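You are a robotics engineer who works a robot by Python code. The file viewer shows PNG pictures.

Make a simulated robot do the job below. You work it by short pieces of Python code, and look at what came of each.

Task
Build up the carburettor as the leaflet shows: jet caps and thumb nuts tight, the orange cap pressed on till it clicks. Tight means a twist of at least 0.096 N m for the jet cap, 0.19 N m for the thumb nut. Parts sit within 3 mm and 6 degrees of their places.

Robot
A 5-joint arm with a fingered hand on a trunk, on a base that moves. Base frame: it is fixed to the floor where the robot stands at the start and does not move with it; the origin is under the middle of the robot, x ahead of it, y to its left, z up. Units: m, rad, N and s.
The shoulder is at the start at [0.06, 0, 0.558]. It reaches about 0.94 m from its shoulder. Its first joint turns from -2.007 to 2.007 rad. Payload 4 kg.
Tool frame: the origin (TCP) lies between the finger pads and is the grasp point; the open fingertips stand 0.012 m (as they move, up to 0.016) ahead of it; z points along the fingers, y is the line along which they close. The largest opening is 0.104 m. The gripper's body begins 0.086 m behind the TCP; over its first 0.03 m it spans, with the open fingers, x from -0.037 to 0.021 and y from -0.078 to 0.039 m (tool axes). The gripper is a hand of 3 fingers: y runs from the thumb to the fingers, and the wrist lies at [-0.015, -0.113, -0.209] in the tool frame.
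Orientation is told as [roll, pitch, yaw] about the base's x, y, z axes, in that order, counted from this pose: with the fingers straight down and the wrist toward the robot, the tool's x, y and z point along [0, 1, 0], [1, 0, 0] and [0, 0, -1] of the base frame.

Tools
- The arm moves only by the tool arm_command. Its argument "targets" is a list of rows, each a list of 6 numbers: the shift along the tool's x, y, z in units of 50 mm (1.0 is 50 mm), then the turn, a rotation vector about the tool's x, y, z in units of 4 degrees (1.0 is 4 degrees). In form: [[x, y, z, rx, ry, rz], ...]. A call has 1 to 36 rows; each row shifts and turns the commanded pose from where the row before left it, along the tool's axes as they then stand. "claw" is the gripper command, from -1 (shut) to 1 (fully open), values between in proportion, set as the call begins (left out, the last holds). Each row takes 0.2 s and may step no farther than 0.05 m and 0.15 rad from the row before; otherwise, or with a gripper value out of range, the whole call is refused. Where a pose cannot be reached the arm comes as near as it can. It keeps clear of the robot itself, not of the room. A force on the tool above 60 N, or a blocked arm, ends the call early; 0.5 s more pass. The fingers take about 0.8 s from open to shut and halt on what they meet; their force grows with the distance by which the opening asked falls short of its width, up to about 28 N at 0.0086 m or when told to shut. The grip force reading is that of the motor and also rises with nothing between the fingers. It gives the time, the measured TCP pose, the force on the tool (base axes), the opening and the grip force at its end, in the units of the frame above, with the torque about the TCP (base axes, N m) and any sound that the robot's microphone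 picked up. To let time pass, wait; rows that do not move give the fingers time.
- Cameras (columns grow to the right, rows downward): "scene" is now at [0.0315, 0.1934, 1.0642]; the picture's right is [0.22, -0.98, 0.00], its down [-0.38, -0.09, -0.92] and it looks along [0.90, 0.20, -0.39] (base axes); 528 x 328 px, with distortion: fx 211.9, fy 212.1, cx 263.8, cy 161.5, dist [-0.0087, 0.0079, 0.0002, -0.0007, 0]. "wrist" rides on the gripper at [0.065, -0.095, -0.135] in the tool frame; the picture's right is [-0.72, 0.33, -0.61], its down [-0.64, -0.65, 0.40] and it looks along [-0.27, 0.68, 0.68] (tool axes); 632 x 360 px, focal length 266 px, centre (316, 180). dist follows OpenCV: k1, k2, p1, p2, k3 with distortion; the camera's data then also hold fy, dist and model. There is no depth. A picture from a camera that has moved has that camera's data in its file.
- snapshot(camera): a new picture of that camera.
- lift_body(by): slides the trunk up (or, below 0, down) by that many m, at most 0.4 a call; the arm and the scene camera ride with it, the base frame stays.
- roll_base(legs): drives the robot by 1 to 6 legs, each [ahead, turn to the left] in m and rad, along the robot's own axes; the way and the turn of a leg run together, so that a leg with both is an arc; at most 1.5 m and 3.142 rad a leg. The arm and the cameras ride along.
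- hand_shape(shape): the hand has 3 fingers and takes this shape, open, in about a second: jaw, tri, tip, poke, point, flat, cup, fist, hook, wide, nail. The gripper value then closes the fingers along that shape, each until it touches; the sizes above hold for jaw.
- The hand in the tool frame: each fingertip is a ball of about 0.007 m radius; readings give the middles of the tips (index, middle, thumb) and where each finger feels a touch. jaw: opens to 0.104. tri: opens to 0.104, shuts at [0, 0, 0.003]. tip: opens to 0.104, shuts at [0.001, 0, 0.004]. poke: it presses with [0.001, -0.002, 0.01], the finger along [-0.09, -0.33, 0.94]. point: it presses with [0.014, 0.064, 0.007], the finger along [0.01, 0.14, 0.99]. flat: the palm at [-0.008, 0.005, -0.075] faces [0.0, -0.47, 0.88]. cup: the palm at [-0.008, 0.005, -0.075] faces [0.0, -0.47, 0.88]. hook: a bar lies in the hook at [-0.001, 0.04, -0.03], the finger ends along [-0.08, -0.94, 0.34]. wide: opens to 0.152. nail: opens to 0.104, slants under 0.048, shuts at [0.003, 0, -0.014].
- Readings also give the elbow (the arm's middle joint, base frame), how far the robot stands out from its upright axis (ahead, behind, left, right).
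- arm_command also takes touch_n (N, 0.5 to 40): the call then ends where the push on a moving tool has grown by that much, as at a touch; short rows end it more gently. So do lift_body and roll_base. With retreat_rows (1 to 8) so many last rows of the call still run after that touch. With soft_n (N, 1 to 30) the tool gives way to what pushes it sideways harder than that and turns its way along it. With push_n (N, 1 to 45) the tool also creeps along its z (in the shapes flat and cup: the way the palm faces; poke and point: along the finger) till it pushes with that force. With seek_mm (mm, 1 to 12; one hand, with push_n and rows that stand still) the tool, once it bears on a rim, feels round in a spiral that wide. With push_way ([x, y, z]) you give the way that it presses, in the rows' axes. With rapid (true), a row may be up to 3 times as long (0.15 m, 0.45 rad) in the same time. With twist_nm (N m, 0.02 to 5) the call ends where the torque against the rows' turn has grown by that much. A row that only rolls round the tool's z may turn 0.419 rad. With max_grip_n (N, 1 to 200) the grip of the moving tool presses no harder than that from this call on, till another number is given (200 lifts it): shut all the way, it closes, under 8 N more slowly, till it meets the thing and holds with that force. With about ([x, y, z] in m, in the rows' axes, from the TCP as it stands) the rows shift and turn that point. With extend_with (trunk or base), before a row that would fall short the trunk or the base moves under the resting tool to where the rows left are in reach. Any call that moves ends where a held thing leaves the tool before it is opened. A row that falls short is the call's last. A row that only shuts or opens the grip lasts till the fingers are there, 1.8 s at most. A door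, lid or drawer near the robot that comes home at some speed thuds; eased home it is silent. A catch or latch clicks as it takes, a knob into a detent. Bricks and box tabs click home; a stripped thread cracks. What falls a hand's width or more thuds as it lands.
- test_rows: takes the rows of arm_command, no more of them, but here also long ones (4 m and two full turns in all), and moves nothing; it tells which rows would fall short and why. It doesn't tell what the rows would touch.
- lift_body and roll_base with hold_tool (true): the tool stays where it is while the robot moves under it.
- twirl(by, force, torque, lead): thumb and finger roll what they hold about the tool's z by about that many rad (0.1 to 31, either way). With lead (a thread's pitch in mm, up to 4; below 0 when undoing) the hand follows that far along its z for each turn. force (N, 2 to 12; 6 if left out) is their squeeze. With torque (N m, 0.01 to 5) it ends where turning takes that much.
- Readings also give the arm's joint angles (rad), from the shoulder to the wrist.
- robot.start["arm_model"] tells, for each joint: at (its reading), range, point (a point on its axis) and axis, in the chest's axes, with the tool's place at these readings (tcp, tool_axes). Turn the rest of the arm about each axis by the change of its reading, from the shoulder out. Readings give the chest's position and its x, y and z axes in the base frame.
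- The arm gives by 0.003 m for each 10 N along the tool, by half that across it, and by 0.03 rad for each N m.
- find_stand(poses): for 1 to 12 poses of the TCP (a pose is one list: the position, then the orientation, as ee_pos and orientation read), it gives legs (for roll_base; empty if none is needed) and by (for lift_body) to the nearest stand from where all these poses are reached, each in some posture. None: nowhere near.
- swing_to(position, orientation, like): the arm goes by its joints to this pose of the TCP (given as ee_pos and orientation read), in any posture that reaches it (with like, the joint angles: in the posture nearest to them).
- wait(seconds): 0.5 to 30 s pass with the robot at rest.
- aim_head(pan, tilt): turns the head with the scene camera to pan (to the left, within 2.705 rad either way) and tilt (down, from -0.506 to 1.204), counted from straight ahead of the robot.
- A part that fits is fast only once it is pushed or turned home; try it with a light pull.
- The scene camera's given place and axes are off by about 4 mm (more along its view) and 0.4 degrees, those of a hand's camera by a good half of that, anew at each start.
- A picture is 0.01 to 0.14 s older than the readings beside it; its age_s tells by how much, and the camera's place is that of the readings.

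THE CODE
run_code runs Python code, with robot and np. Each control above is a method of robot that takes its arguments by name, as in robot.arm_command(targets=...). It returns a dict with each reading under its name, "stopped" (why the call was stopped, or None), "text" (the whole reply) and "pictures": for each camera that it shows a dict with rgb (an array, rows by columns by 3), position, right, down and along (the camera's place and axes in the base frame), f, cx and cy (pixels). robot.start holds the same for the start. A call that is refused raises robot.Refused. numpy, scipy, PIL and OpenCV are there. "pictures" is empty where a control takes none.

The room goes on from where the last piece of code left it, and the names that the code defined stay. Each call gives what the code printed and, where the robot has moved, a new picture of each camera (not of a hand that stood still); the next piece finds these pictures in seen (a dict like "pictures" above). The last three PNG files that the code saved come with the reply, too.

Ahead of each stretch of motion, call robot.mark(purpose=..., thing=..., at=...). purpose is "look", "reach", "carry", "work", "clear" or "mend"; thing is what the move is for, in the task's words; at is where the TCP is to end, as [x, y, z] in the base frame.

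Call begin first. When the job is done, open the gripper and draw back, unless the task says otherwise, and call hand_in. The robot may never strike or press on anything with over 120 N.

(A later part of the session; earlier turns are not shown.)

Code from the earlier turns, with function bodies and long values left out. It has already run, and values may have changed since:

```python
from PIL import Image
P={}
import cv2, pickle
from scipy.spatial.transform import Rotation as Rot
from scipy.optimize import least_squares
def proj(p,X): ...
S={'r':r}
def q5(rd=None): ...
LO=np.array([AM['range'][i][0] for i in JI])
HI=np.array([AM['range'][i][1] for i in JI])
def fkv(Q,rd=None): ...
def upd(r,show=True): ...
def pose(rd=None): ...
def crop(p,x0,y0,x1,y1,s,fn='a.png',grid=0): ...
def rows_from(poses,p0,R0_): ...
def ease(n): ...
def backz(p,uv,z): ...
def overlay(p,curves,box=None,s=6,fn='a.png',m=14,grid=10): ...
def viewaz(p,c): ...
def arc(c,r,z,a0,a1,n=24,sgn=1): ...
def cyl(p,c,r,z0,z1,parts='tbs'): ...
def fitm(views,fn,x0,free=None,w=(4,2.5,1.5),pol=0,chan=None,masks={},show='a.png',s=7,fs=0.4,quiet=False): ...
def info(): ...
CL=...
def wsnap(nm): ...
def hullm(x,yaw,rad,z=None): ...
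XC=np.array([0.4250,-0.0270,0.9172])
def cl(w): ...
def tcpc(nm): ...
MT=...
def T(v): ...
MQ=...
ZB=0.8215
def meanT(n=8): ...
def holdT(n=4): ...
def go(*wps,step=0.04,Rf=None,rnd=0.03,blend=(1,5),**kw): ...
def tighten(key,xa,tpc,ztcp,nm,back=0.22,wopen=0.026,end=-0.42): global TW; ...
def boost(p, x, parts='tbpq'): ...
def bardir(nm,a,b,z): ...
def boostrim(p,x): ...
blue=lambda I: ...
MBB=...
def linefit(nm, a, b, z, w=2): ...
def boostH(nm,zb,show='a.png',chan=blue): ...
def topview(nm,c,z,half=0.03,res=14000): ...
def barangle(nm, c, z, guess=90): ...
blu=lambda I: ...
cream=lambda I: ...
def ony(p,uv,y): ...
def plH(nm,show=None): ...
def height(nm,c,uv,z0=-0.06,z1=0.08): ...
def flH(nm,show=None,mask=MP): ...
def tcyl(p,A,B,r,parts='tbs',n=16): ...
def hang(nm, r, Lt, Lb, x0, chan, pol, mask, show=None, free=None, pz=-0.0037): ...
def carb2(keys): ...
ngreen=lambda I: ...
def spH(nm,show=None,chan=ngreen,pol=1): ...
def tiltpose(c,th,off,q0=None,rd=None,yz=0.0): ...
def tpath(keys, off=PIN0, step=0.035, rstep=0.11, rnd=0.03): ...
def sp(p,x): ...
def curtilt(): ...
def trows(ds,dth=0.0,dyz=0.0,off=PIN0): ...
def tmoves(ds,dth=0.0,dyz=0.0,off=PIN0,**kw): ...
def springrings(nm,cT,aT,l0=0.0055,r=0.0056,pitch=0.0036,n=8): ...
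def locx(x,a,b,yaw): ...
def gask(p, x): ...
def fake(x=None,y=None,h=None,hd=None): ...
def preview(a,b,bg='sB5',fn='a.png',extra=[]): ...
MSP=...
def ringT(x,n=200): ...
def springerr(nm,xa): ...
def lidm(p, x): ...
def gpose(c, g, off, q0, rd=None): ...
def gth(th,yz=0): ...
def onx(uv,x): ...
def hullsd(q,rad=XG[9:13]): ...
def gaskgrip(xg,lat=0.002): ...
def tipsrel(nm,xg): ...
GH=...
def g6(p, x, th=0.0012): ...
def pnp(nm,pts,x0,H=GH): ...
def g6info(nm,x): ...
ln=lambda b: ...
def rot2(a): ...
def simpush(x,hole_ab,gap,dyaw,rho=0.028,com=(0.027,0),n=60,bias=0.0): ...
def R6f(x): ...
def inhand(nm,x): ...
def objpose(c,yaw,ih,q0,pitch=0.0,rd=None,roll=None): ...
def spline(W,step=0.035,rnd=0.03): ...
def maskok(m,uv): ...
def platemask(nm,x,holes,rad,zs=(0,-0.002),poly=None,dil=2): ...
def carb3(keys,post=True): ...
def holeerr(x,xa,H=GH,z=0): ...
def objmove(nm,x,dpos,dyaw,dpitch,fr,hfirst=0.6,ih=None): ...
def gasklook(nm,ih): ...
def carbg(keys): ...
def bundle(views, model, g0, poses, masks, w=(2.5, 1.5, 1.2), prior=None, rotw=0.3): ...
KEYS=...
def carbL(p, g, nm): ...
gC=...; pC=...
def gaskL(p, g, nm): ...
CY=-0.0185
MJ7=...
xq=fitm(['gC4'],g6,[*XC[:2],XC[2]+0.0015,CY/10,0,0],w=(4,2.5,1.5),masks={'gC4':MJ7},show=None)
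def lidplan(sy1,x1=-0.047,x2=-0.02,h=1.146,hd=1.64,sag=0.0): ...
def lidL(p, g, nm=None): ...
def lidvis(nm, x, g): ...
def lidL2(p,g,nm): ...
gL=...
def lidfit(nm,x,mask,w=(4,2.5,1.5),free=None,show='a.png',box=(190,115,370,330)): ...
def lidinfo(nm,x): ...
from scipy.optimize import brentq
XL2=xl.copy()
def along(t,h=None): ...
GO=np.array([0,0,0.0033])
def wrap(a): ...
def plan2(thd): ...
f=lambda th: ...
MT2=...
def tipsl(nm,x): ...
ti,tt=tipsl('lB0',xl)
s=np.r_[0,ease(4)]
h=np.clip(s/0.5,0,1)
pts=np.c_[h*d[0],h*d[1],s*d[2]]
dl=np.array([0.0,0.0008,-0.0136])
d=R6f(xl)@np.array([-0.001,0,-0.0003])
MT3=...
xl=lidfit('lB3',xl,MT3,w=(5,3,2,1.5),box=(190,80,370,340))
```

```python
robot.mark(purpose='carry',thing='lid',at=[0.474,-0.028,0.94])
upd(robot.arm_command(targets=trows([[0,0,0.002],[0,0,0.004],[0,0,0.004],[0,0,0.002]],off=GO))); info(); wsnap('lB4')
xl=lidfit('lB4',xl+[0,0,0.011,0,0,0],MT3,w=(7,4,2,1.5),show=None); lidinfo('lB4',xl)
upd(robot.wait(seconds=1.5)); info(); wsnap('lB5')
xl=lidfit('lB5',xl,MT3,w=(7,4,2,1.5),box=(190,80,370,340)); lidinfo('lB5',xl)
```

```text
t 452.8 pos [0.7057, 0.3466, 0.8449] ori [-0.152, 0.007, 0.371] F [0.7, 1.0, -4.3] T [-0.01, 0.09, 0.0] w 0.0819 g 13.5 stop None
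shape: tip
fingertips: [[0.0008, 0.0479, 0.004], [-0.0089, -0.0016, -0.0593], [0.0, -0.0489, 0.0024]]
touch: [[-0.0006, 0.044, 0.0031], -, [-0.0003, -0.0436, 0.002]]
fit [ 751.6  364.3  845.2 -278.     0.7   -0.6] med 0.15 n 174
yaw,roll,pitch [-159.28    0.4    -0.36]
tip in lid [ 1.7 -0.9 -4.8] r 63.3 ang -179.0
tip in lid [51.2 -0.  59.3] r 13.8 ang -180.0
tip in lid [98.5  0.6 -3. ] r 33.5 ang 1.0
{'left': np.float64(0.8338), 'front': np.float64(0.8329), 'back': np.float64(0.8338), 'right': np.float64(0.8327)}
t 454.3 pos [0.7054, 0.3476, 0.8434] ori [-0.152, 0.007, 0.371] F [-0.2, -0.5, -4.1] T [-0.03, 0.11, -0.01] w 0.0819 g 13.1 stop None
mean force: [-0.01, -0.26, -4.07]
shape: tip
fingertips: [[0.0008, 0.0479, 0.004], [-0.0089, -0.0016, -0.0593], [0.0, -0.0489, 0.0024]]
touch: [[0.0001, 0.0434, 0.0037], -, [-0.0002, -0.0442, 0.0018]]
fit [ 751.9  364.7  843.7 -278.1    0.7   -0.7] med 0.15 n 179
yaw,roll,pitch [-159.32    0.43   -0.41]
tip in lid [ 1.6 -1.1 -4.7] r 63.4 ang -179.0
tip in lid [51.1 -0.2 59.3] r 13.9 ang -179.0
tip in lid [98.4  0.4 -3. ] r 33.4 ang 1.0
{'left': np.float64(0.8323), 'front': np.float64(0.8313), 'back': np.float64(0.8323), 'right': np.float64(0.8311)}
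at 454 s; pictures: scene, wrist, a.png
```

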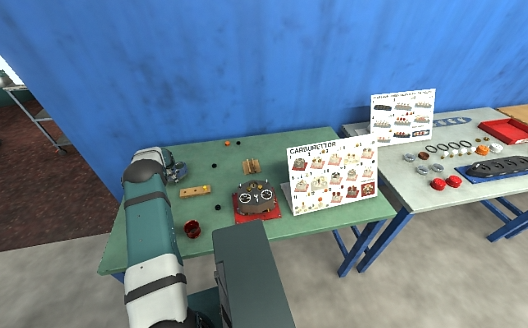

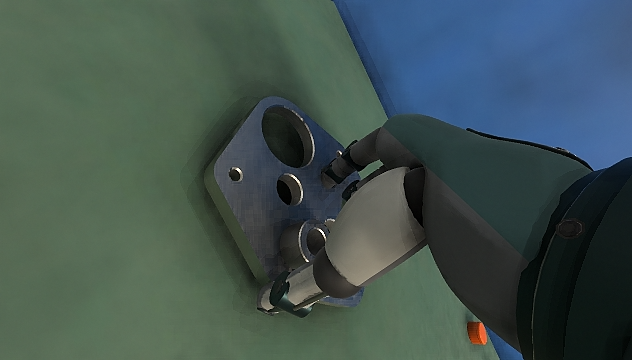

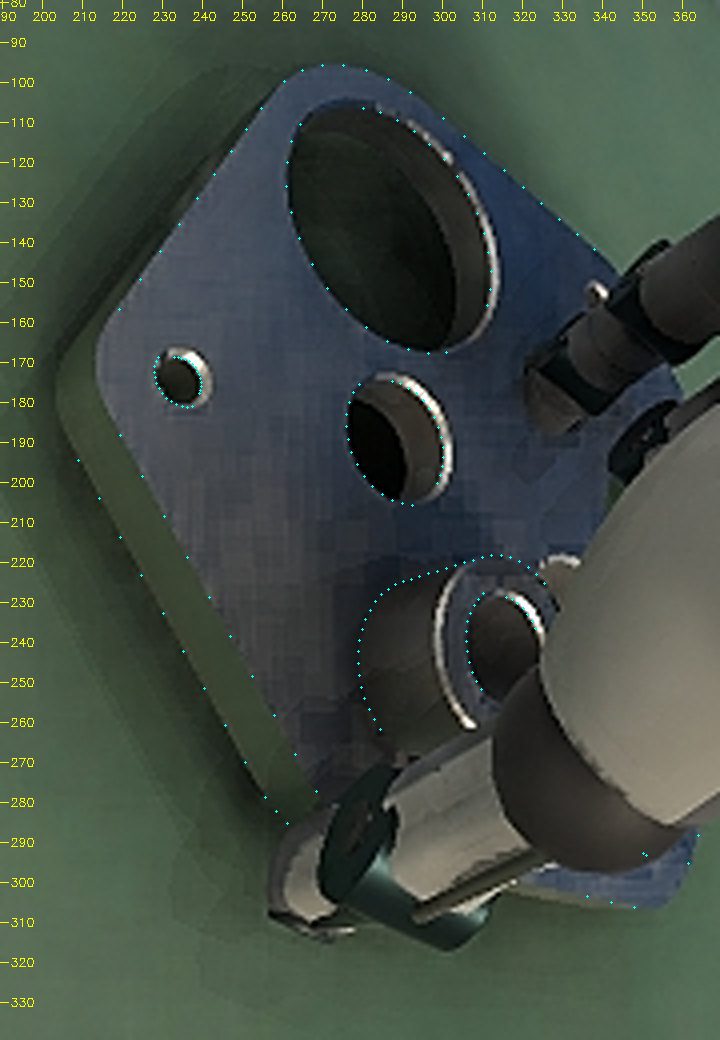

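```python
IH=inhand('lB5',xl); ch=np.array(S['r']['chest position']); hd=np.arctan2(S['r']['chest axes'][0][1],S['r']['chest axes'][0][0])
ZL=0.0135
g=lambda t,dz=0.04: objpose(XC+[0,0,ZL+dz],CY,IH,[1.8,0.8,1.2,1.8,2.9],rd=along(t))
t2=brentq(lambda t: g(t)[4][0],-0.2,-0.08); aE,bE,qE,e,eu=g(t2,0.052); print(t2,qE,e,eu)
aE,bE=[v[0] for v in fkv(qE)]; cE=aE+bE@GO; qS=q5(); aS,bS=[v[0] for v in fkv(qS)]; cS=aS+bS@GO; print(cS,cE)
def flipq(c,sm,r5,q0):
    def f(v):
        q=np.r_[v[:3],sm-v[1]-v[2],r5]; a,b=fkv(q); return a[0]+b[0]@GO-c
    o=least_squares(f,q0[:3],xtol=1e-12,ftol=1e-12); v=o.x; return np.r_[v,sm-v[1]-v[2],r5],np.abs(o.fun).max()
N=400; u=np.linspace(0,1,N); sm=lambda x: x*x*(3-2*x)
fr=np.clip((u-0.10)/0.88,0,1); fr=0.5*fr+0.5*sm(fr); fz=sm(np.clip(u/0.40,0,1))*0.4+0.6*np.sin(np.clip(u/0.40,0,1)*np.pi/2); fh=sm(np.clip((u-0.06)/0.94,0,1))
Q=[];q=qS
for i in range(0,N,4):
    c=np.r_[cS[:2]+fh[i]*(cE-cS)[:2],cS[2]+fz[i]*(cE[2]-cS[2])+0.02*np.sin(np.pi*fr[i])]
    q,e=flipq(c,qS[1:4].sum()+fr[i]*(qE[1:4].sum()-qS[1:4].sum()),qS[4]+fr[i]*(qE[4]-qS[4]),q); assert e<1e-5; Q.append(q)
Q=np.array(Q+[qE]); print('limits',(Q-LO).min(0).round(2),(HI-Q).min(0).round(2))
A_,B_=fkv(Q); ds=np.maximum(np.linalg.norm(np.diff(A_,axis=0),axis=1)/0.028,np.array([Rot.from_matrix(B_[i].T@B_[i+1]).magnitude() for i in range(len(Q)-1)])/0.135); s=np.r_[0,np.cumsum(ds+1e-9)]; n=int(np.ceil(s[-1]+1.3)); print(n)
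Qi=np.stack([np.interp(ease(n)*s[-1],s,Q[:,k]) for k in range(5)],1); A_,B_=fkv(Qi); ps=list(zip(A_,B_))
outl=np.vstack([X for X,_ in hullm(np.array([0,0,-0.012]),0,gL[4:8])])
obst=[((0.582,0.193),0.03,0.852),((0.585,0.27),0.09,0.838),((0.385,0.35),0.035,0.88),((0.373,0.248),0.035,0.88),((0.445,-0.027),0.095,0.945),((0.7,0.2),5,ZB)]
cl_=[]
for a,b in ps:
    X=a+(outl@IH[1].T+IH[0])@b.T; cl_.append(min(np.hypot(np.maximum(0,np.linalg.norm(X[:,:2]-c,axis=1)-r),np.maximum(0,X[:,2]-z)).min() for c,r,z in obst))
print(np.round(cl_,3)); print([round(np.degrees(np.arccos((b@IH[1])[2,2]))) for a,b in ps]); print([round(np.degrees(np.arcsin((b@IH[1])[2,1]))) for a,b in ps])
rowsF=rows_from(ps,aS,bS); print(robot.test_rows(targets=rowsF)['text'][:400])
```

```text
-0.13731274533068424 [1.8245 0.9072 1.1562 1.738  2.9043] 5.995204332975846e-16 [ 0.     -0.     -0.0185]
[0.7065 0.3466 0.8418] [0.4667 0.1092 0.9786]
limits [3.41 1.08 1.   2.27 2.75] [0.13 1.52 1.28 0.27 0.1 ]
31
[0.014 0.035 0.059 0.076 0.088 0.096 0.1   0.101 0.101 0.095 0.089 0.084 0.083 0.083 0.084 0.083 0.083 0.086 0.089 0.074 0.06  0.048 0.034 0.016
 0.    0.003 0.007 0.012 0.017 0.023 0.025]
[1, 1, 4, 8, 13, 17, 20, 24, 27, 29, 32, 34, 35, 36, 37, 38, 38, 37, 36, 35, 34, 31, 29, 26, 23, 19, 15, 11, 7, 2, 0]
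[0, 0, -3, -7, -10, -13, -15, -16, -17, -17, -16, -15, -14, -12, -10, -7, -5, -2, 0, 3, 5, 7, 8, 9, 10, 9, 8, 7, 4, 2, 0]
every row is in reach
fingertips at the last pose, as now bent (base frame): [[0.418, 0.108, 0.976], [0.468, 0.108, 1.04], [0.515, 0.108, 0.977]]
at 454 s; pictures: scene, wrist
```

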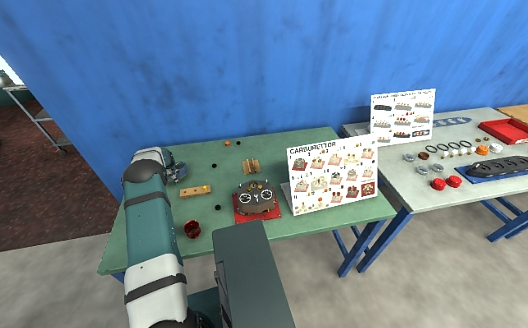

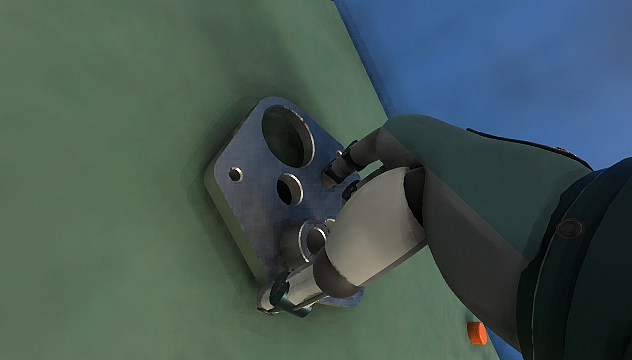

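```python
aE,bE,qE,e,eu=g(t2,0.056); aE,bE=[v[0] for v in fkv(qE)]; cE=aE+bE@GO
fr=np.clip((u-0.08)/0.80,0,1); fr=0.5*fr+0.5*sm(fr); fx=sm(np.clip((u-0.06)/0.86,0,1)); fy=sm(np.clip((u-0.35)/0.65,0,1))
Q=[];q=qS
for i in range(0,N,4):
    c=np.r_[cS[:2]+np.array([fx[i],fy[i]])*(cE-cS)[:2],cS[2]+fz[i]*(cE[2]-cS[2])+0.03*np.sin(np.pi*u[i]**2)**2]
    q,e=flipq(c,qS[1:4].sum()+fr[i]*(qE[1:4].sum()-qS[1:4].sum()),qS[4]+fr[i]*(qE[4]-qS[4]),q); assert e<1e-5; Q.append(q)
Q=np.array(Q+[qE]); print('limits',(Q-LO).min(0).round(2),(HI-Q).min(0).round(2))
A_,B_=fkv(Q); ds=np.maximum(np.linalg.norm(np.diff(A_,axis=0),axis=1)/0.028,np.array([Rot.from_matrix(B_[i].T@B_[i+1]).magnitude() for i in range(len(Q)-1)])/0.138); s=np.r_[0,np.cumsum(ds+1e-9)]; n=int(np.ceil(s[-1]+1.3)); print(n)
Qi=np.stack([np.interp(ease(n)*s[-1],s,Q[:,k]) for k in range(5)],1); A_,B_=fkv(Qi); ps=list(zip(A_,B_))
cl_=[]
for a,b in ps:
    X=a+(outl@IH[1].T+IH[0])@b.T; cl_.append(min(np.hypot(np.maximum(0,np.linalg.norm(X[:,:2]-c,axis=1)-r),np.maximum(0,X[:,2]-z)).min() for c,r,z in obst))
print(np.round(cl_,3)); print(A_.round(3)[::3])
rowsF=rows_from(ps,aS,bS); print(robot.test_rows(targets=rowsF)['text'][:400])
```

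```text
limits [3.41 1.08 0.96 2.27 2.75] [0.13 1.52 1.32 0.25 0.1 ]
31
[0.013 0.035 0.055 0.068 0.077 0.083 0.084 0.084 0.085 0.088 0.089 0.089 0.087 0.087 0.086 0.084 0.085 0.088 0.094 0.099 0.1   0.102 0.089 0.071
 0.056 0.046 0.042 0.042 0.042 0.036 0.029]
[[0.706 0.347 0.857]
 [0.694 0.347 0.924]
 [0.67  0.346 0.965]
 [0.641 0.345 0.987]
 [0.611 0.334 0.995]
 [0.582 0.311 1.   ]
 [0.553 0.28  1.007]
 [0.525 0.243 1.013]
 [0.499 0.201 1.015]
 [0.476 0.154 1.008]
 [0.467 0.109 0.986]]
every row is in reach
fingertips at the last pose, as now bent (base frame): [[0.418, 0.109, 0.98], [0.468, 0.108, 1.044], [0.515, 0.108, 0.981]]
at 454 s; pictures: scene, wrist
```

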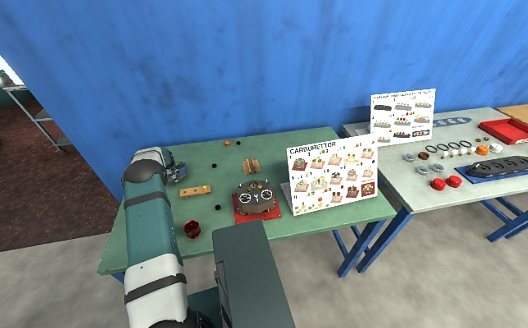

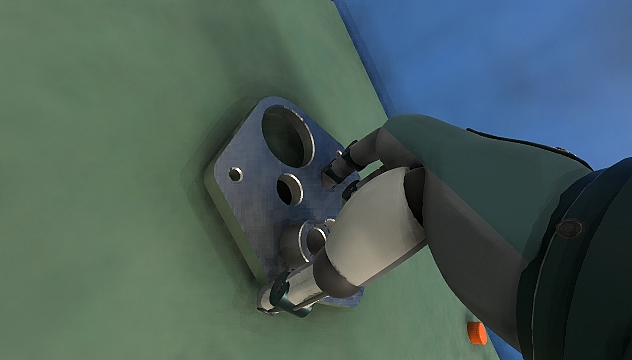

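```python
upd(robot.arm_command(targets=rowsF)); info(); print(S['r']['joint angles'],ps[-1][0],S['r']['chest position']); wsnap('lC0')
def xfrom(nm,ih):
    tp,tR=pose(P[nm]['rd']); return np.r_[tcpc(nm)+tR@ih[0],Rot.from_matrix(tR@ih[1]).as_euler('xyz')[[2,0,1]]/10]
xl=lidfit('lC0',xfrom('lC0',IH),MT3,w=(7,4,2,1.5),box=(190,80,370,340)); lidinfo('lC0',xl)
```

```text
t 461.0 pos [0.4659, 0.1069, 0.9837] ori [-0.146, 0.003, 3.132] F [0.1, -0.6, -3.6] T [0.0, -0.02, 0.0] w 0.08 g 12.6 stop None
shape: tip
fingertips: [[0.0008, 0.0479, 0.004], [-0.0089, -0.0016, -0.0593], [0.0, -0.047, 0.0027]]
touch: [[0.0004, 0.0443, 0.0033], -, [0.0, -0.0426, 0.0026]]
[1.827, 0.899, 0.0, 1.162, 0.0, 1.737, 2.901] [0.4667 0.1087 0.9858] [-0.0252, 0.1543, 1.1463]
fit [416.1 108.7 983.6  -2.6   1.5  -1.8] med 0.16 n 172
yaw,roll,pitch [-1.48  0.88 -1.  ]
tip in lid [ 2.  -1.2 -3.4] r 63.0 ang -179.0
tip in lid [52.4  1.  59.9] r 12.6 ang 175.0
tip in lid [96.9  1.  -3.4] r 31.9 ang 2.0
{'left': np.float64(0.9728), 'front': np.float64(0.9707), 'back': np.float64(0.9732), 'right': np.float64(0.9704)}
at 461 s; pictures: scene, wrist, a.png
```

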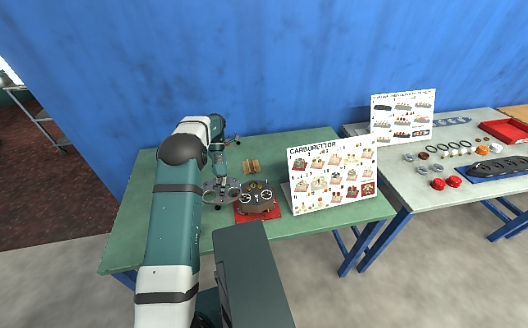

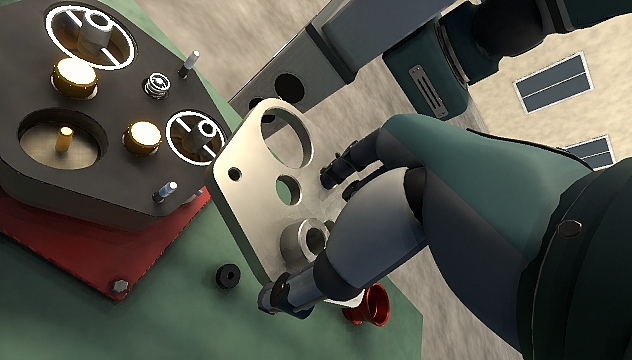

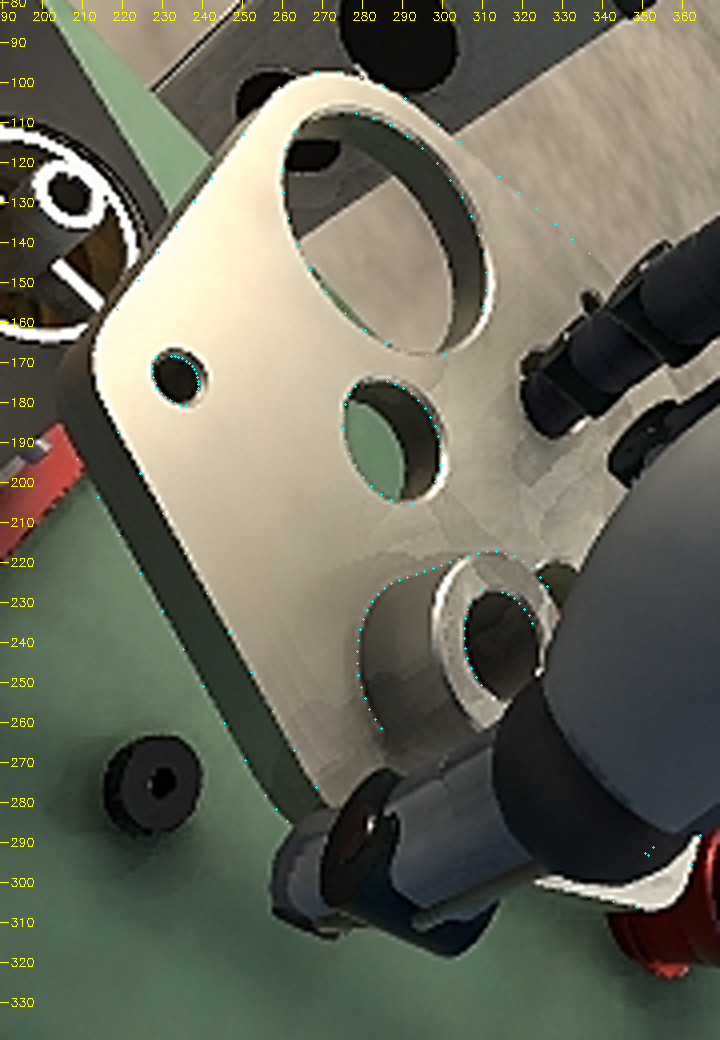

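```python
GT=0.0015
def carbG(keys=('boreL','boreR','float','pump','sF','sL','sR'),side=False):
    def f(p,x):
        yaw=x[3]*10; o=[]; R=R6f(x); pl={'position':R.T@(p['position']-x[:3])}
        for k in keys:
            a,b,r=CL[k]
            if k[0]=='s': o+=cyl(pl,(a,b),0.0028,0.012,0.0274,'ts')
            elif k=='float':
                az,d=viewaz(pl,(a,b)); o.append(arc((a,b),0.019,GT,az-80,az+80,16))
        for b in (0.024,-0.024): o+=cyl(pl,(0.036,b),0.0094,0.003,0.0135,'ts')
        o+=hullm(np.array([0,0,GT]),0,[0.0317,0.013,0.0125,0.028])
        return [(X@R.T+x[:3],Xo@R.T+x[:3]) for X,Xo in o]
    return f
LH={k:v for k,v in GH.items() if k in('bL','bR')}
mk=platemask('lC0',xl,{},gL[4:8],zs=(0,-0.006,-0.012),poly=MT3)
xa=fitm(['lC0'],carbG(),[*XC,CY/10,0,0],free=[0,1,2,3],masks={'lC0':mk},w=(6,4,2,1.3),show=None)
overlay('lC0',[X for X,_ in carbG()(P['lC0'],xa)],box=(0,0,260,240),s=5)
IH=inhand('lC0',xl); ch=np.array(S['r']['chest position']); hd=np.arctan2(S['r']['chest axes'][0][1],S['r']['chest axes'][0][0])
g=lambda t,dz=0.04: objpose(xa[:3]+[0,0,ZL+dz],xa[3]*10,IH,q5(),rd=along(t))
t2=brentq(lambda t: g(t)[4][0],-0.2,-0.08); print(t2,g(t2))
```

```text
fit [424.7 -25.  918.3  -1.6   0.    0. ] med 0.28 n 178
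-0.14879336906067134 (array([ 0.4746, -0.026 ,  0.9717]), array([[-0.0019, -0.9999, -0.0147],
       [-0.9914, -0.0001,  0.1305],
       [-0.1305,  0.0148, -0.9913]]), array([1.7954, 0.9228, 1.1625, 1.7279, 2.9303]), np.float64(1.9984014443252818e-15), array([ 0.   , -0.   , -0.016]))
at 461 s; pictures: a.png
```

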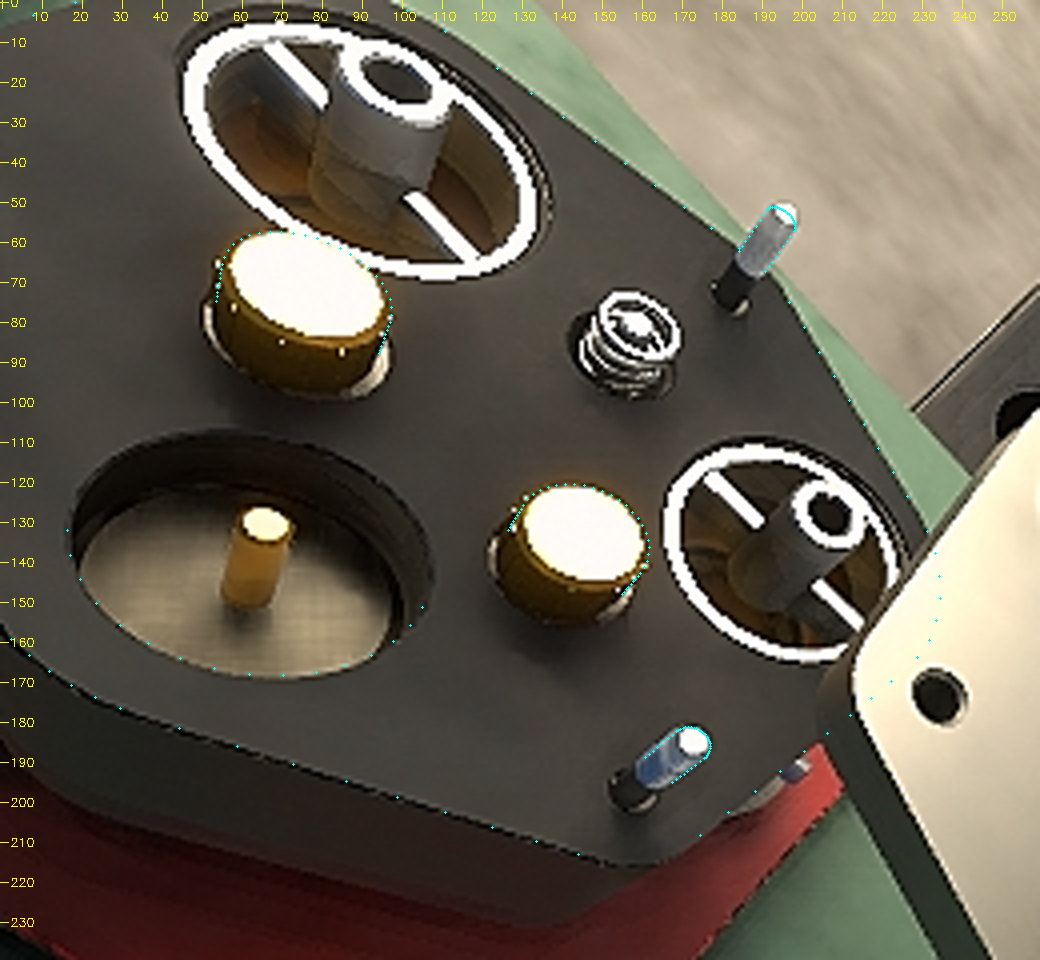

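```python
XA0=xa.copy()
upd(robot.roll_base(legs=[[t2,0]])); info(); print(S['r']['chest position'],S['r']['chest axes'][0])
wsnap('lC1'); xl=lidfit('lC1',xfrom('lC1',IH),MT3,w=(5,3,2,1.5),show=None); lidinfo('lC1',xl)
def carblook(nm,xl,x0,free=(0,1,2,3),show='a.png'):
    mk=platemask(nm,xl,{},gL[4:8],zs=(0,-0.006,-0.012),poly=MT3)
    xa=fitm([nm],carbG(),x0,free=list(free),masks={nm:mk},w=(6,4,2,1.3),show=None)
    if show: overlay(nm,[X[maskok(mk,proj(P[nm],X))] for X,_ in carbG()(P[nm],xa) if maskok(mk,proj(P[nm],X)).any()],box=(120,80,380,360),s=4,fn=show)
    return xa
xa=carblook('lC1',xl,XA0)
```

```text
t 462.8 pos [0.4736, -0.0418, 0.9832] ori [-0.144, 0.005, 3.133] F [-0.2, 0.2, -3.9] T [0.0, -0.1, 0.02] w 0.08 g 13.0 stop None
shape: tip
fingertips: [[0.0008, 0.0479, 0.004], [-0.0089, -0.0016, -0.0593], [0.0, -0.047, 0.0027]]
touch: [[-0.0005, 0.0433, 0.0032], -, [-0.0003, -0.043, 0.0025]]
[-0.0169, 0.005, 1.1447] [-0.0563, 0.9984, -0.0003]
fit [424.1 -39.3 983.1  -2.6   1.8  -2.1] med 0.18 n 166
yaw,roll,pitch [-1.51  1.06 -1.19]
tip in lid [ 2.  -1.4 -3.5] r 63.0 ang -179.0
tip in lid [52.5  1.1 59.7] r 12.6 ang 175.0
tip in lid [96.9  0.9 -3.6] r 31.9 ang 2.0
{'left': np.float64(0.9726), 'front': np.float64(0.9702), 'back': np.float64(0.9731), 'right': np.float64(0.9697)}
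fit [424.5 -25.4 919.5  -3.1   0.    0. ] med 0.19 n 34
at 463 s; pictures: scene, wrist, a.png
```

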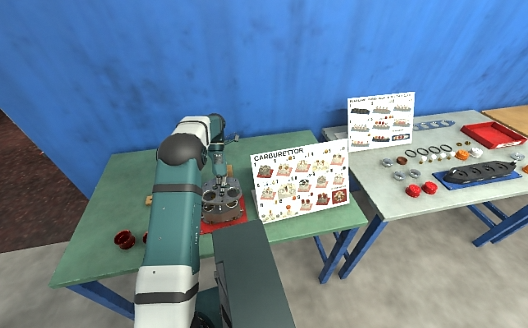

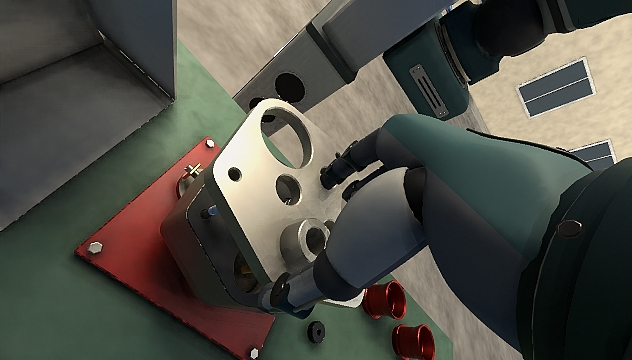

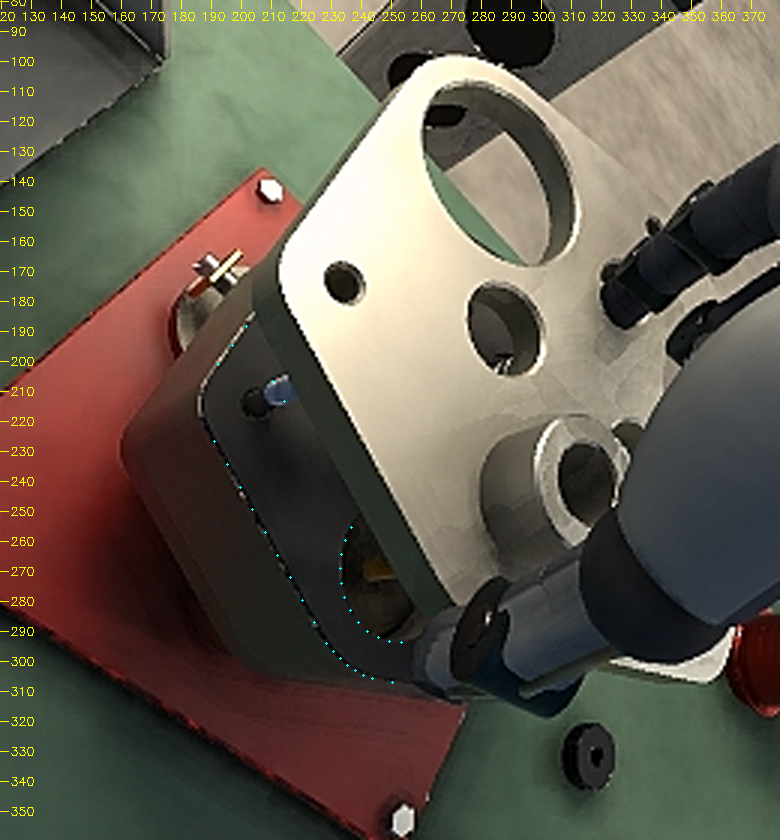

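```python
def tocarb(X,x): return (R6f(x).T@(np.atleast_2d(X)-x[:3]).T).T
xC=np.array([*XC,CY/10,0,0])
for z in (0.8255,0.8275):
    print(z,'lC1',tocarb(backz(P['lC1'],[(207.5,136),(74,254),(248,361)],z),XA0)*1000,'lC0',tocarb(backz(P['lC0'],[(119,300)],z),XA0)*1000,'gC4',tocarb(backz(P['gC4'],[(177,155.5)],z),xC)*1000,'bA8',tocarb(backz(P['bA8'],[(297,349)],z),xC)*1000)
a=crop('lC0',0,180,230,320,5,None,10); b=crop('lC1',60,120,290,360,4,None,10)
Image.fromarray(a).save('a.png'); Image.fromarray(b).save('b.png')
```

```text
0.8255 lC1 [[-66.6325 -99.6142 -92.7987]
 [106.4097 -98.89   -92.7987]
 [104.3447  92.5905 -92.7987]] lC0 [[105.9559  99.0704 -92.7987]] gC4 [[107.3587 101.2786 -91.7   ]] bA8 [[ -64.4074 -102.0661  -91.7   ]]
0.8275 lC1 [[-65.1356 -99.5898 -90.7987]
 [106.7015 -98.8706 -90.7987]
 [104.6509  91.2764 -90.7987]] lC0 [[106.1803  98.74   -90.7987]] gC4 [[106.0739 101.0304 -89.7   ]] bA8 [[ -64.4936 -100.9957  -89.7   ]]
at 463 s; pictures: a.png, b.png
```

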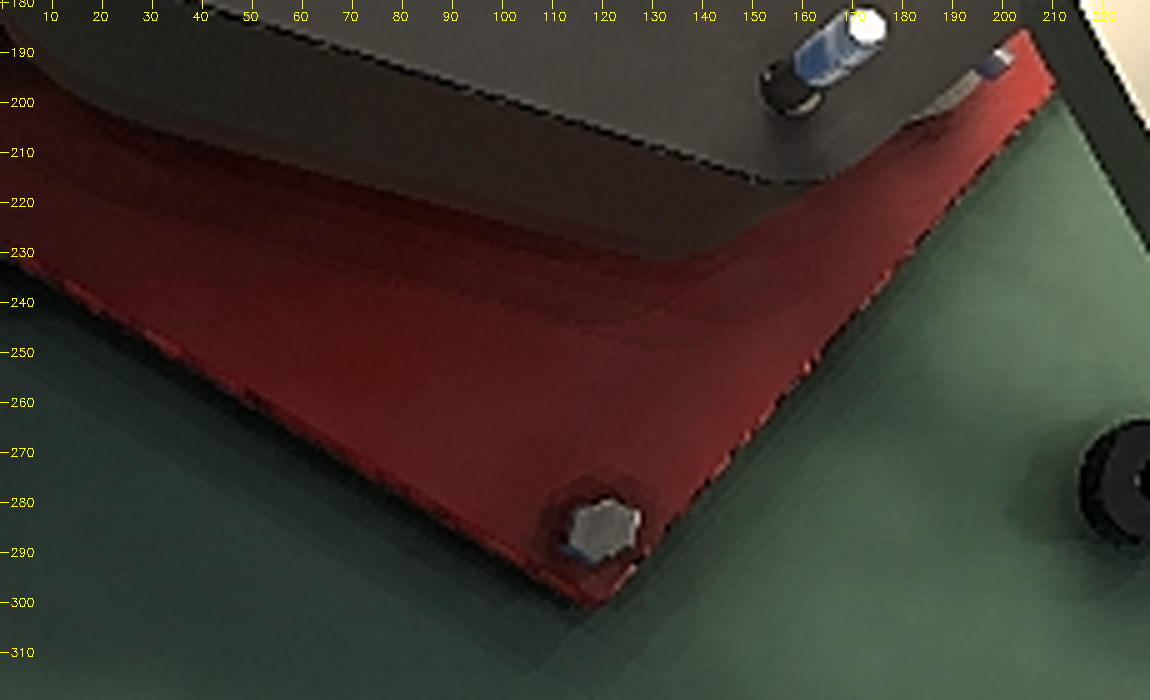

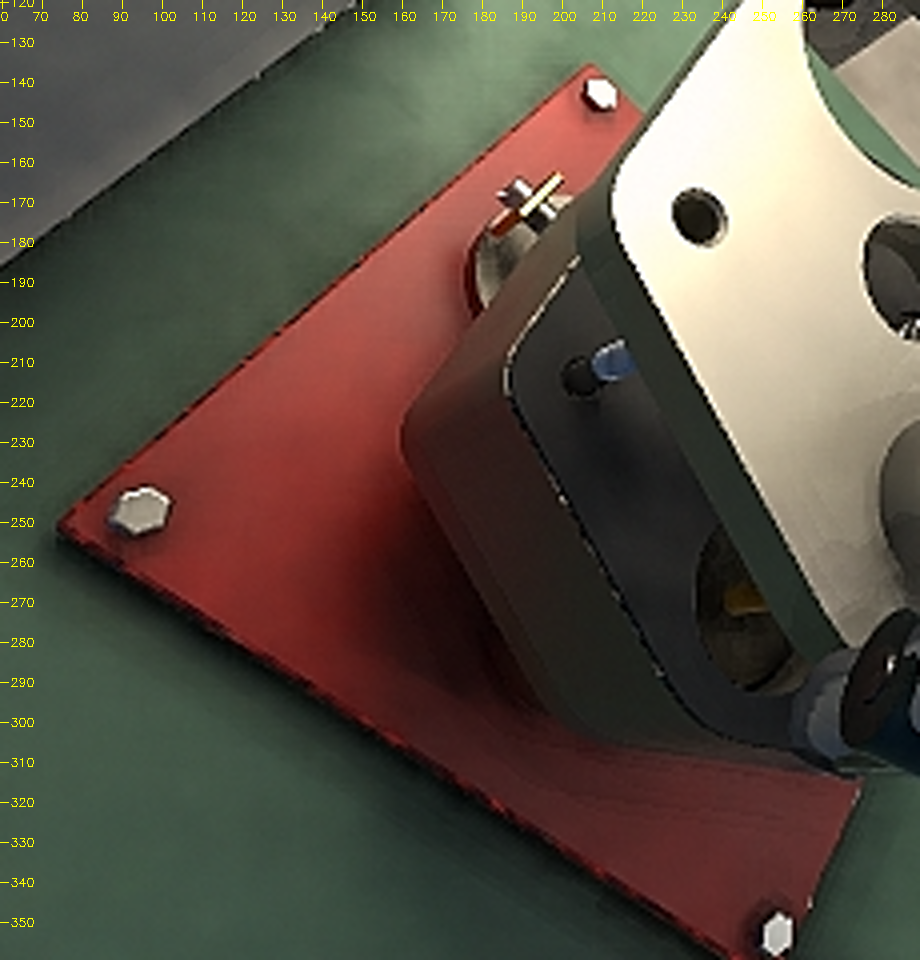

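```python
def plateL(g,n=24):
    a0,a1,hw,z=g[:4]; t=np.linspace(0.04,0.96,n)[:,None]; o=[]
    for A,B,N_ in [((a0,hw),(a1,hw),(0,1)),((a0,-hw),(a1,-hw),(0,-1)),((a1,-hw),(a1,hw),(1,0)),((a0,-hw),(a0,hw),(-1,0))]:
        X=np.c_[np.array(A)+t*(np.array(B)-A),np.full(n,z)]; o.append((X,X+0.001*np.r_[N_,0]))
    return o
def redmask(nm):
    im=P[nm]['rgb'].astype(float); m=((im[...,0]>1.7*im[...,1])&(im[...,0]>1.6*im[...,2])&(im[...,0]>45)).astype(np.uint8); g_=((im[...,1]>1.08*im[...,0])).astype(np.uint8)
    k=np.ones((9,9),np.uint8); return (cv2.dilate(m,k)>0)&(cv2.dilate(g_,k)>0)
PV={}
def platevis(nm,x,g):
    R=R6f(x); ok=redmask(nm); PV[nm]=[]
    for X,_ in plateL(g):
        uv=proj(P[nm],X@R.T+x[:3]); ins=(uv[:,0]>3)&(uv[:,0]<628)&(uv[:,1]>3)&(uv[:,1]<356)&(((X@R.T+x[:3]-P[nm]['position'])@P[nm]['along'])>0.02); PV[nm].append(ins&~maskok(ok,uv))
def carbP(p,g,nm):
    o=[(X[k],Xo[k]) for (X,Xo),k in zip(plateL(g),PV[nm]) if k.sum()>2]
    if nm in KEYS: return o+carbL(p,gC,nm)
    return o+carbG()(p,np.zeros(6))
gP0=[-0.065,0.106,0.100,-0.091]; ini={'bA8':pC['bA8'],'tB5':pC['tB5'],'fA5':pC['fA5'],'sC1':pC['sC1'],'lC0':XA0,'gC4':np.r_[xq[:2],xq[2]-GT,xq[3:]]}
for nm in ini: platevis(nm,ini[nm],gP0); print(nm,[int(k.sum()) for k in PV[nm]])
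mk0=platemask('lC0',xfrom('lC0',IH),{},gL[4:8],zs=(0,-0.006,-0.012),poly=MT3)
gP,pP,cP=bundle(list(ini),carbP,gP0,ini,{'bA8':MBB,'tB5':MT,'fA5':MQ,'sC1':MSP,'lC0':mk0,'gC4':MJ7},w=(3,2,1.3),rotw=3)
def carblook(nm,xl,x0,free=(0,1,2,3),show='a.png',hand=None):
    mk=platemask(nm,xl,{},gL[4:8],zs=(0,-0.006,-0.012),poly=hand or MT3); platevis(nm,x0,gP)
    def fn(p,x):
        R=R6f(x); return [(X@R.T+x[:3],Xo@R.T+x[:3]) for X,Xo in carbP({'position':R.T@(p['position']-x[:3])},gP,nm)]
    xa=fitm([nm],fn,x0,free=list(free),masks={nm:mk},w=(4,2,1.3),show=None)
    if show: overlay(nm,[X[maskok(mk,proj(P[nm],X))] for X,_ in fn(P[nm],xa) if maskok(mk,proj(P[nm],X)).any()],box=(40,80,380,360),s=4,fn=show)
    return xa
xa=carblook('lC1',xl,XA0)
```

```text
bA8 [14, 9, 0, 15]
tB5 [20, 0, 3, 0]
fA5 [20, 0, 3, 0]
sC1 [3, 8, 1, 8]
lC0 [19, 0, 11, 0]
gC4 [22, 1, 3, 0]
g [-62.46 107.98  99.09 -88.89] med 0.24
bA8 [423.7 -27.2 917.6  -1.8   0.2   0.3]
tB5 [424.5 -26.7 917.7  -1.7   0.8   0.2]
fA5 [424.8 -27.8 918.3  -1.9   0.6   0.3]
sC1 [426.  -27.3 915.1  -1.9  -0.6   0.6]
lC0 [424.5 -25.1 918.   -1.6   0.1   0.5]
gC4 [423.8 -26.4 917.5  -1.6   0.3   0.1]
fit [422.6 -25.8 917.1  -1.8   0.    0. ] med 0.17 n 69
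at 463 s; pictures: a.png
```

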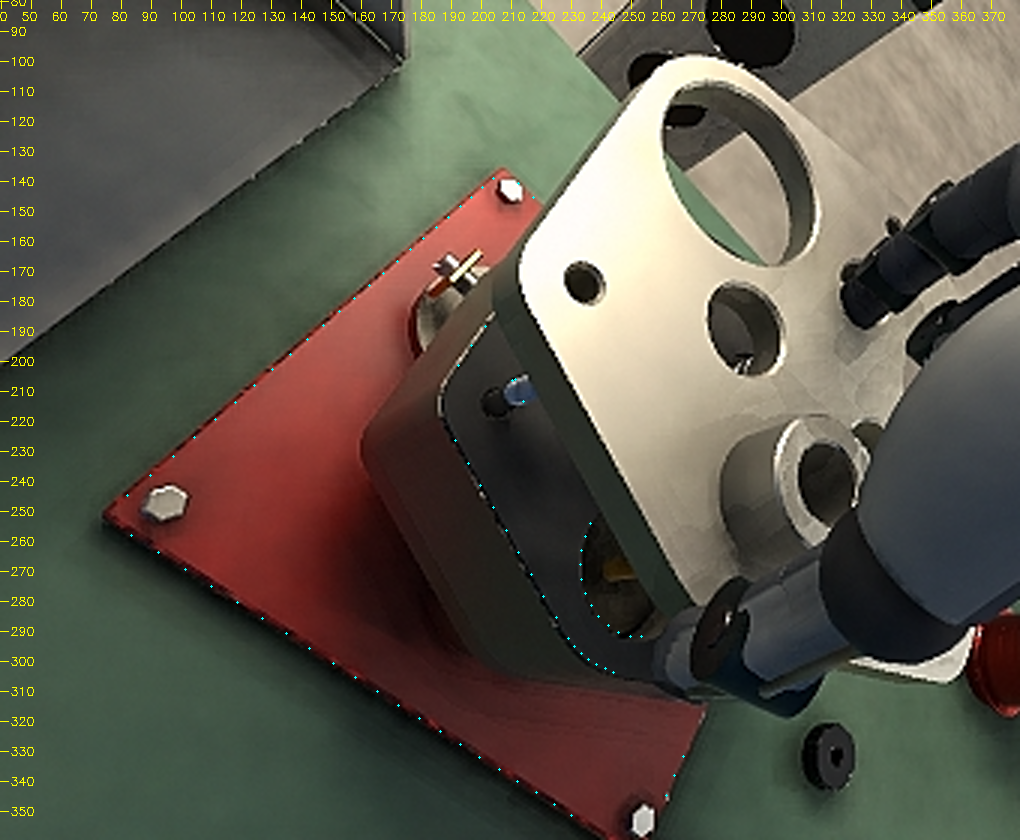

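```python
IH=inhand('lC1',xl); tgt=np.array([0.4232,-0.0257,0.9176])
d=tgt+[0,0,0.012+0.0335]-xl[:3]; print(d*1000)
upd(robot.arm_command(targets=objmove('lC1',xl,d,-0.018-xl[3]*10,-xl[5]*10,ease(6),hfirst=0.5))); info(); print(S['r']['joint angles'])
wsnap('lC2'); xl=lidfit('lC2',xfrom('lC2',IH),MT3,w=(3,2,1.5),show=None); lidinfo('lC2',xl)
xa=carblook('lC2',xl,np.r_[tgt,-0.0018,0,0])
def liderr(xl,xa): return {k:((R6f(xl)@np.r_[CL[k][:2],-0.012]+xl[:3]-R6f(xa)@np.r_[CL[k][:2],0]-xa[:3])*1000).round(1) for k in('sF','sL','sR')}
print(liderr(xl,xa))
```

```text
[ -0.8815  13.6355 -20.0396]
end euler [ 0.3051 -0.     -1.1277]
t 464.4 pos [0.4731, -0.0268, 0.9627] ori [-0.13, -0.017, 3.14] F [0.3, 0.6, -4.5] T [0.01, -0.09, 0.05] w 0.08 g 13.3 stop None
shape: tip
fingertips: [[0.0008, 0.0479, 0.004], [-0.0089, -0.0016, -0.0593], [0.0, -0.047, 0.0027]]
touch: [[0.0009, 0.0445, 0.0043], -, [-0.0001, -0.0432, 0.0017]]
[1.796, 0.935, 0.0, 1.166, 0.0, 1.712, 2.932]
fit [423.7 -25.6 962.5  -2.    0.5  -0.1] med 0.14 n 165
yaw,roll,pitch [-1.13  0.3  -0.08]
tip in lid [ 1.7 -1.5 -3.3] r 63.4 ang -179.0
tip in lid [52.3  1.2 59.8] r 12.8 ang 175.0
tip in lid [96.5  0.9 -3.6] r 31.6 ang 2.0
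{'left': np.float64(0.9509), 'front': np.float64(0.9505), 'back': np.float64(0.9507), 'right': np.float64(0.9501)}
fit [422.9 -25.7 915.3  -1.9   0.    0. ] med 0.21 n 70
{'sF': array([ 0.7,  0.1, 35.2]), 'sL': array([ 0.8,  0.1, 35.6]), 'sR': array([ 0.7,  0.1, 35. ])}
at 464 s; pictures: scene, wrist, a.png
```

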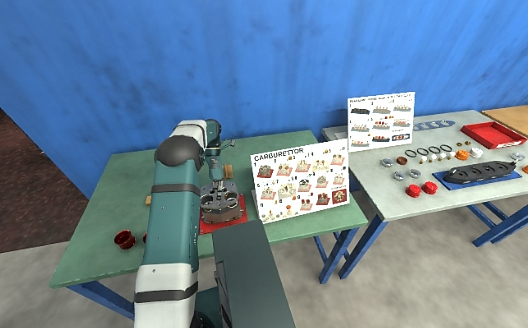

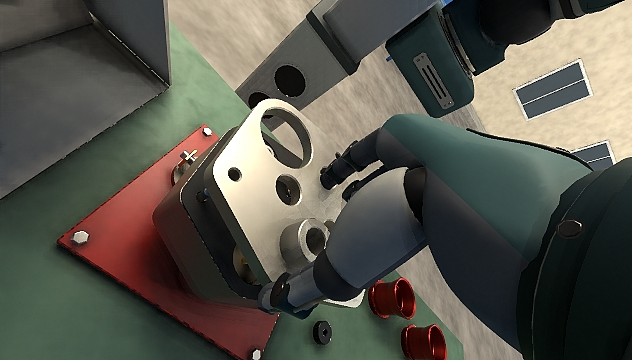

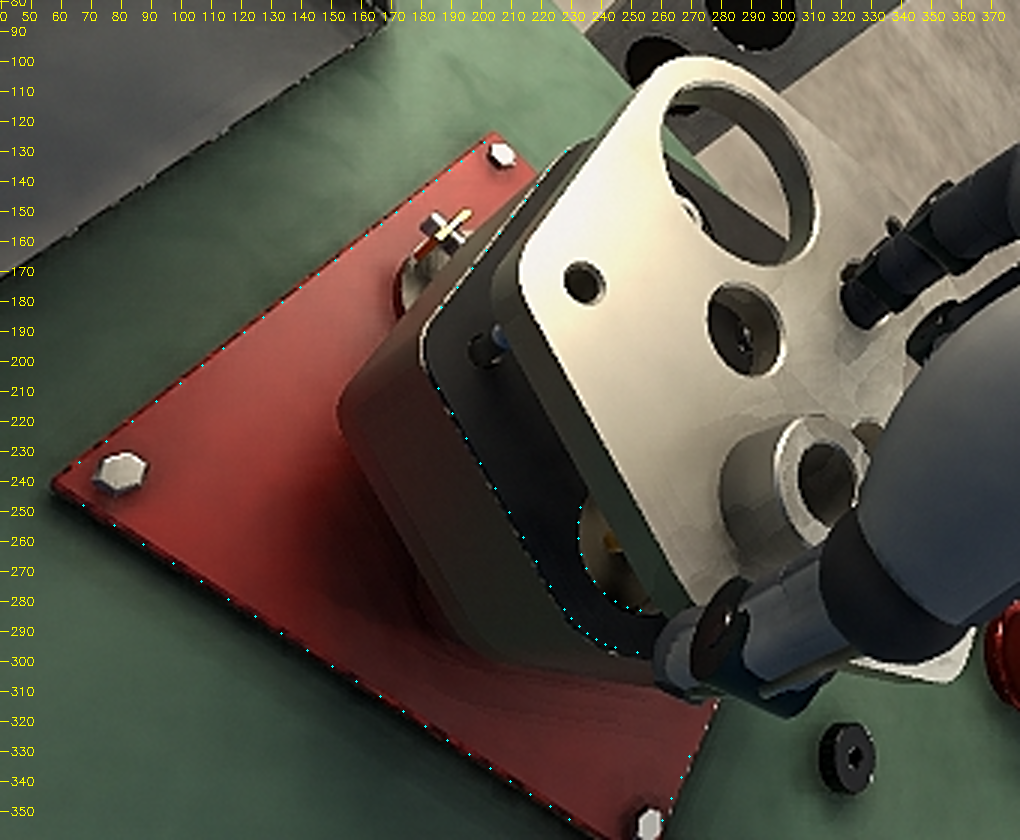

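```python
IH=inhand('lC2',xl); zz=np.cumsum([2,2,1.5,1,1,1,1,1.5,3,3,3,2,1.5]); 
upd(robot.arm_command(targets=objmove('lC2',xl,[-0.0003,-0.0001,-zz[-1]/1000],0.001,0,zz/zz[-1],hfirst=0.1),touch_n=2.5)); info()
wsnap('lC3'); xl=lidfit('lC3',xfrom('lC3',IH),MT3,w=(3,2,1.5),show=None); lidinfo('lC3',xl)
xa=carblook('lC3',xl,np.r_[tgt,-0.0018,0,0]); print(liderr(xl,xa))
```

```text
end euler [ 0.3583 -0.08   -1.0731]
t 467.5 pos [0.4735, -0.0263, 0.9385] ori [-0.13, -0.017, 3.14] F [0.0, 0.4, -3.8] T [-0.02, -0.04, 0.0] w 0.08 g 13.1 stop None
shape: tip
fingertips: [[0.0008, 0.0479, 0.004], [-0.0089, -0.0016, -0.0593], [-0.0004, -0.0488, 0.0033]]
touch: [[-0.0001, 0.0438, 0.0037], -, [0.0001, -0.0441, 0.0023]]
fit [423.6 -25.  938.4  -1.8   0.   -0.3] med 0.16 n 172
yaw,roll,pitch [-1.03  0.   -0.17]
tip in lid [ 1.5 -1.4 -3. ] r 63.5 ang -179.0
tip in lid [52.2  0.9 60. ] r 12.8 ang 176.0
tip in lid [98.2  1.3 -4.1] r 33.2 ang 2.0
{'left': np.float64(0.9264), 'front': np.float64(0.9262), 'back': np.float64(0.9266), 'right': np.float64(0.9263)}
fit [421.7 -25.2 912.7  -1.8   0.    0. ] med 0.15 n 57
{'sF': array([ 1.9,  0.2, 13.6]), 'sL': array([ 1.8,  0.2, 13.9]), 'sR': array([ 1.9,  0.2, 13.8])}
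at 467 s; pictures: scene, wrist, a.png
```

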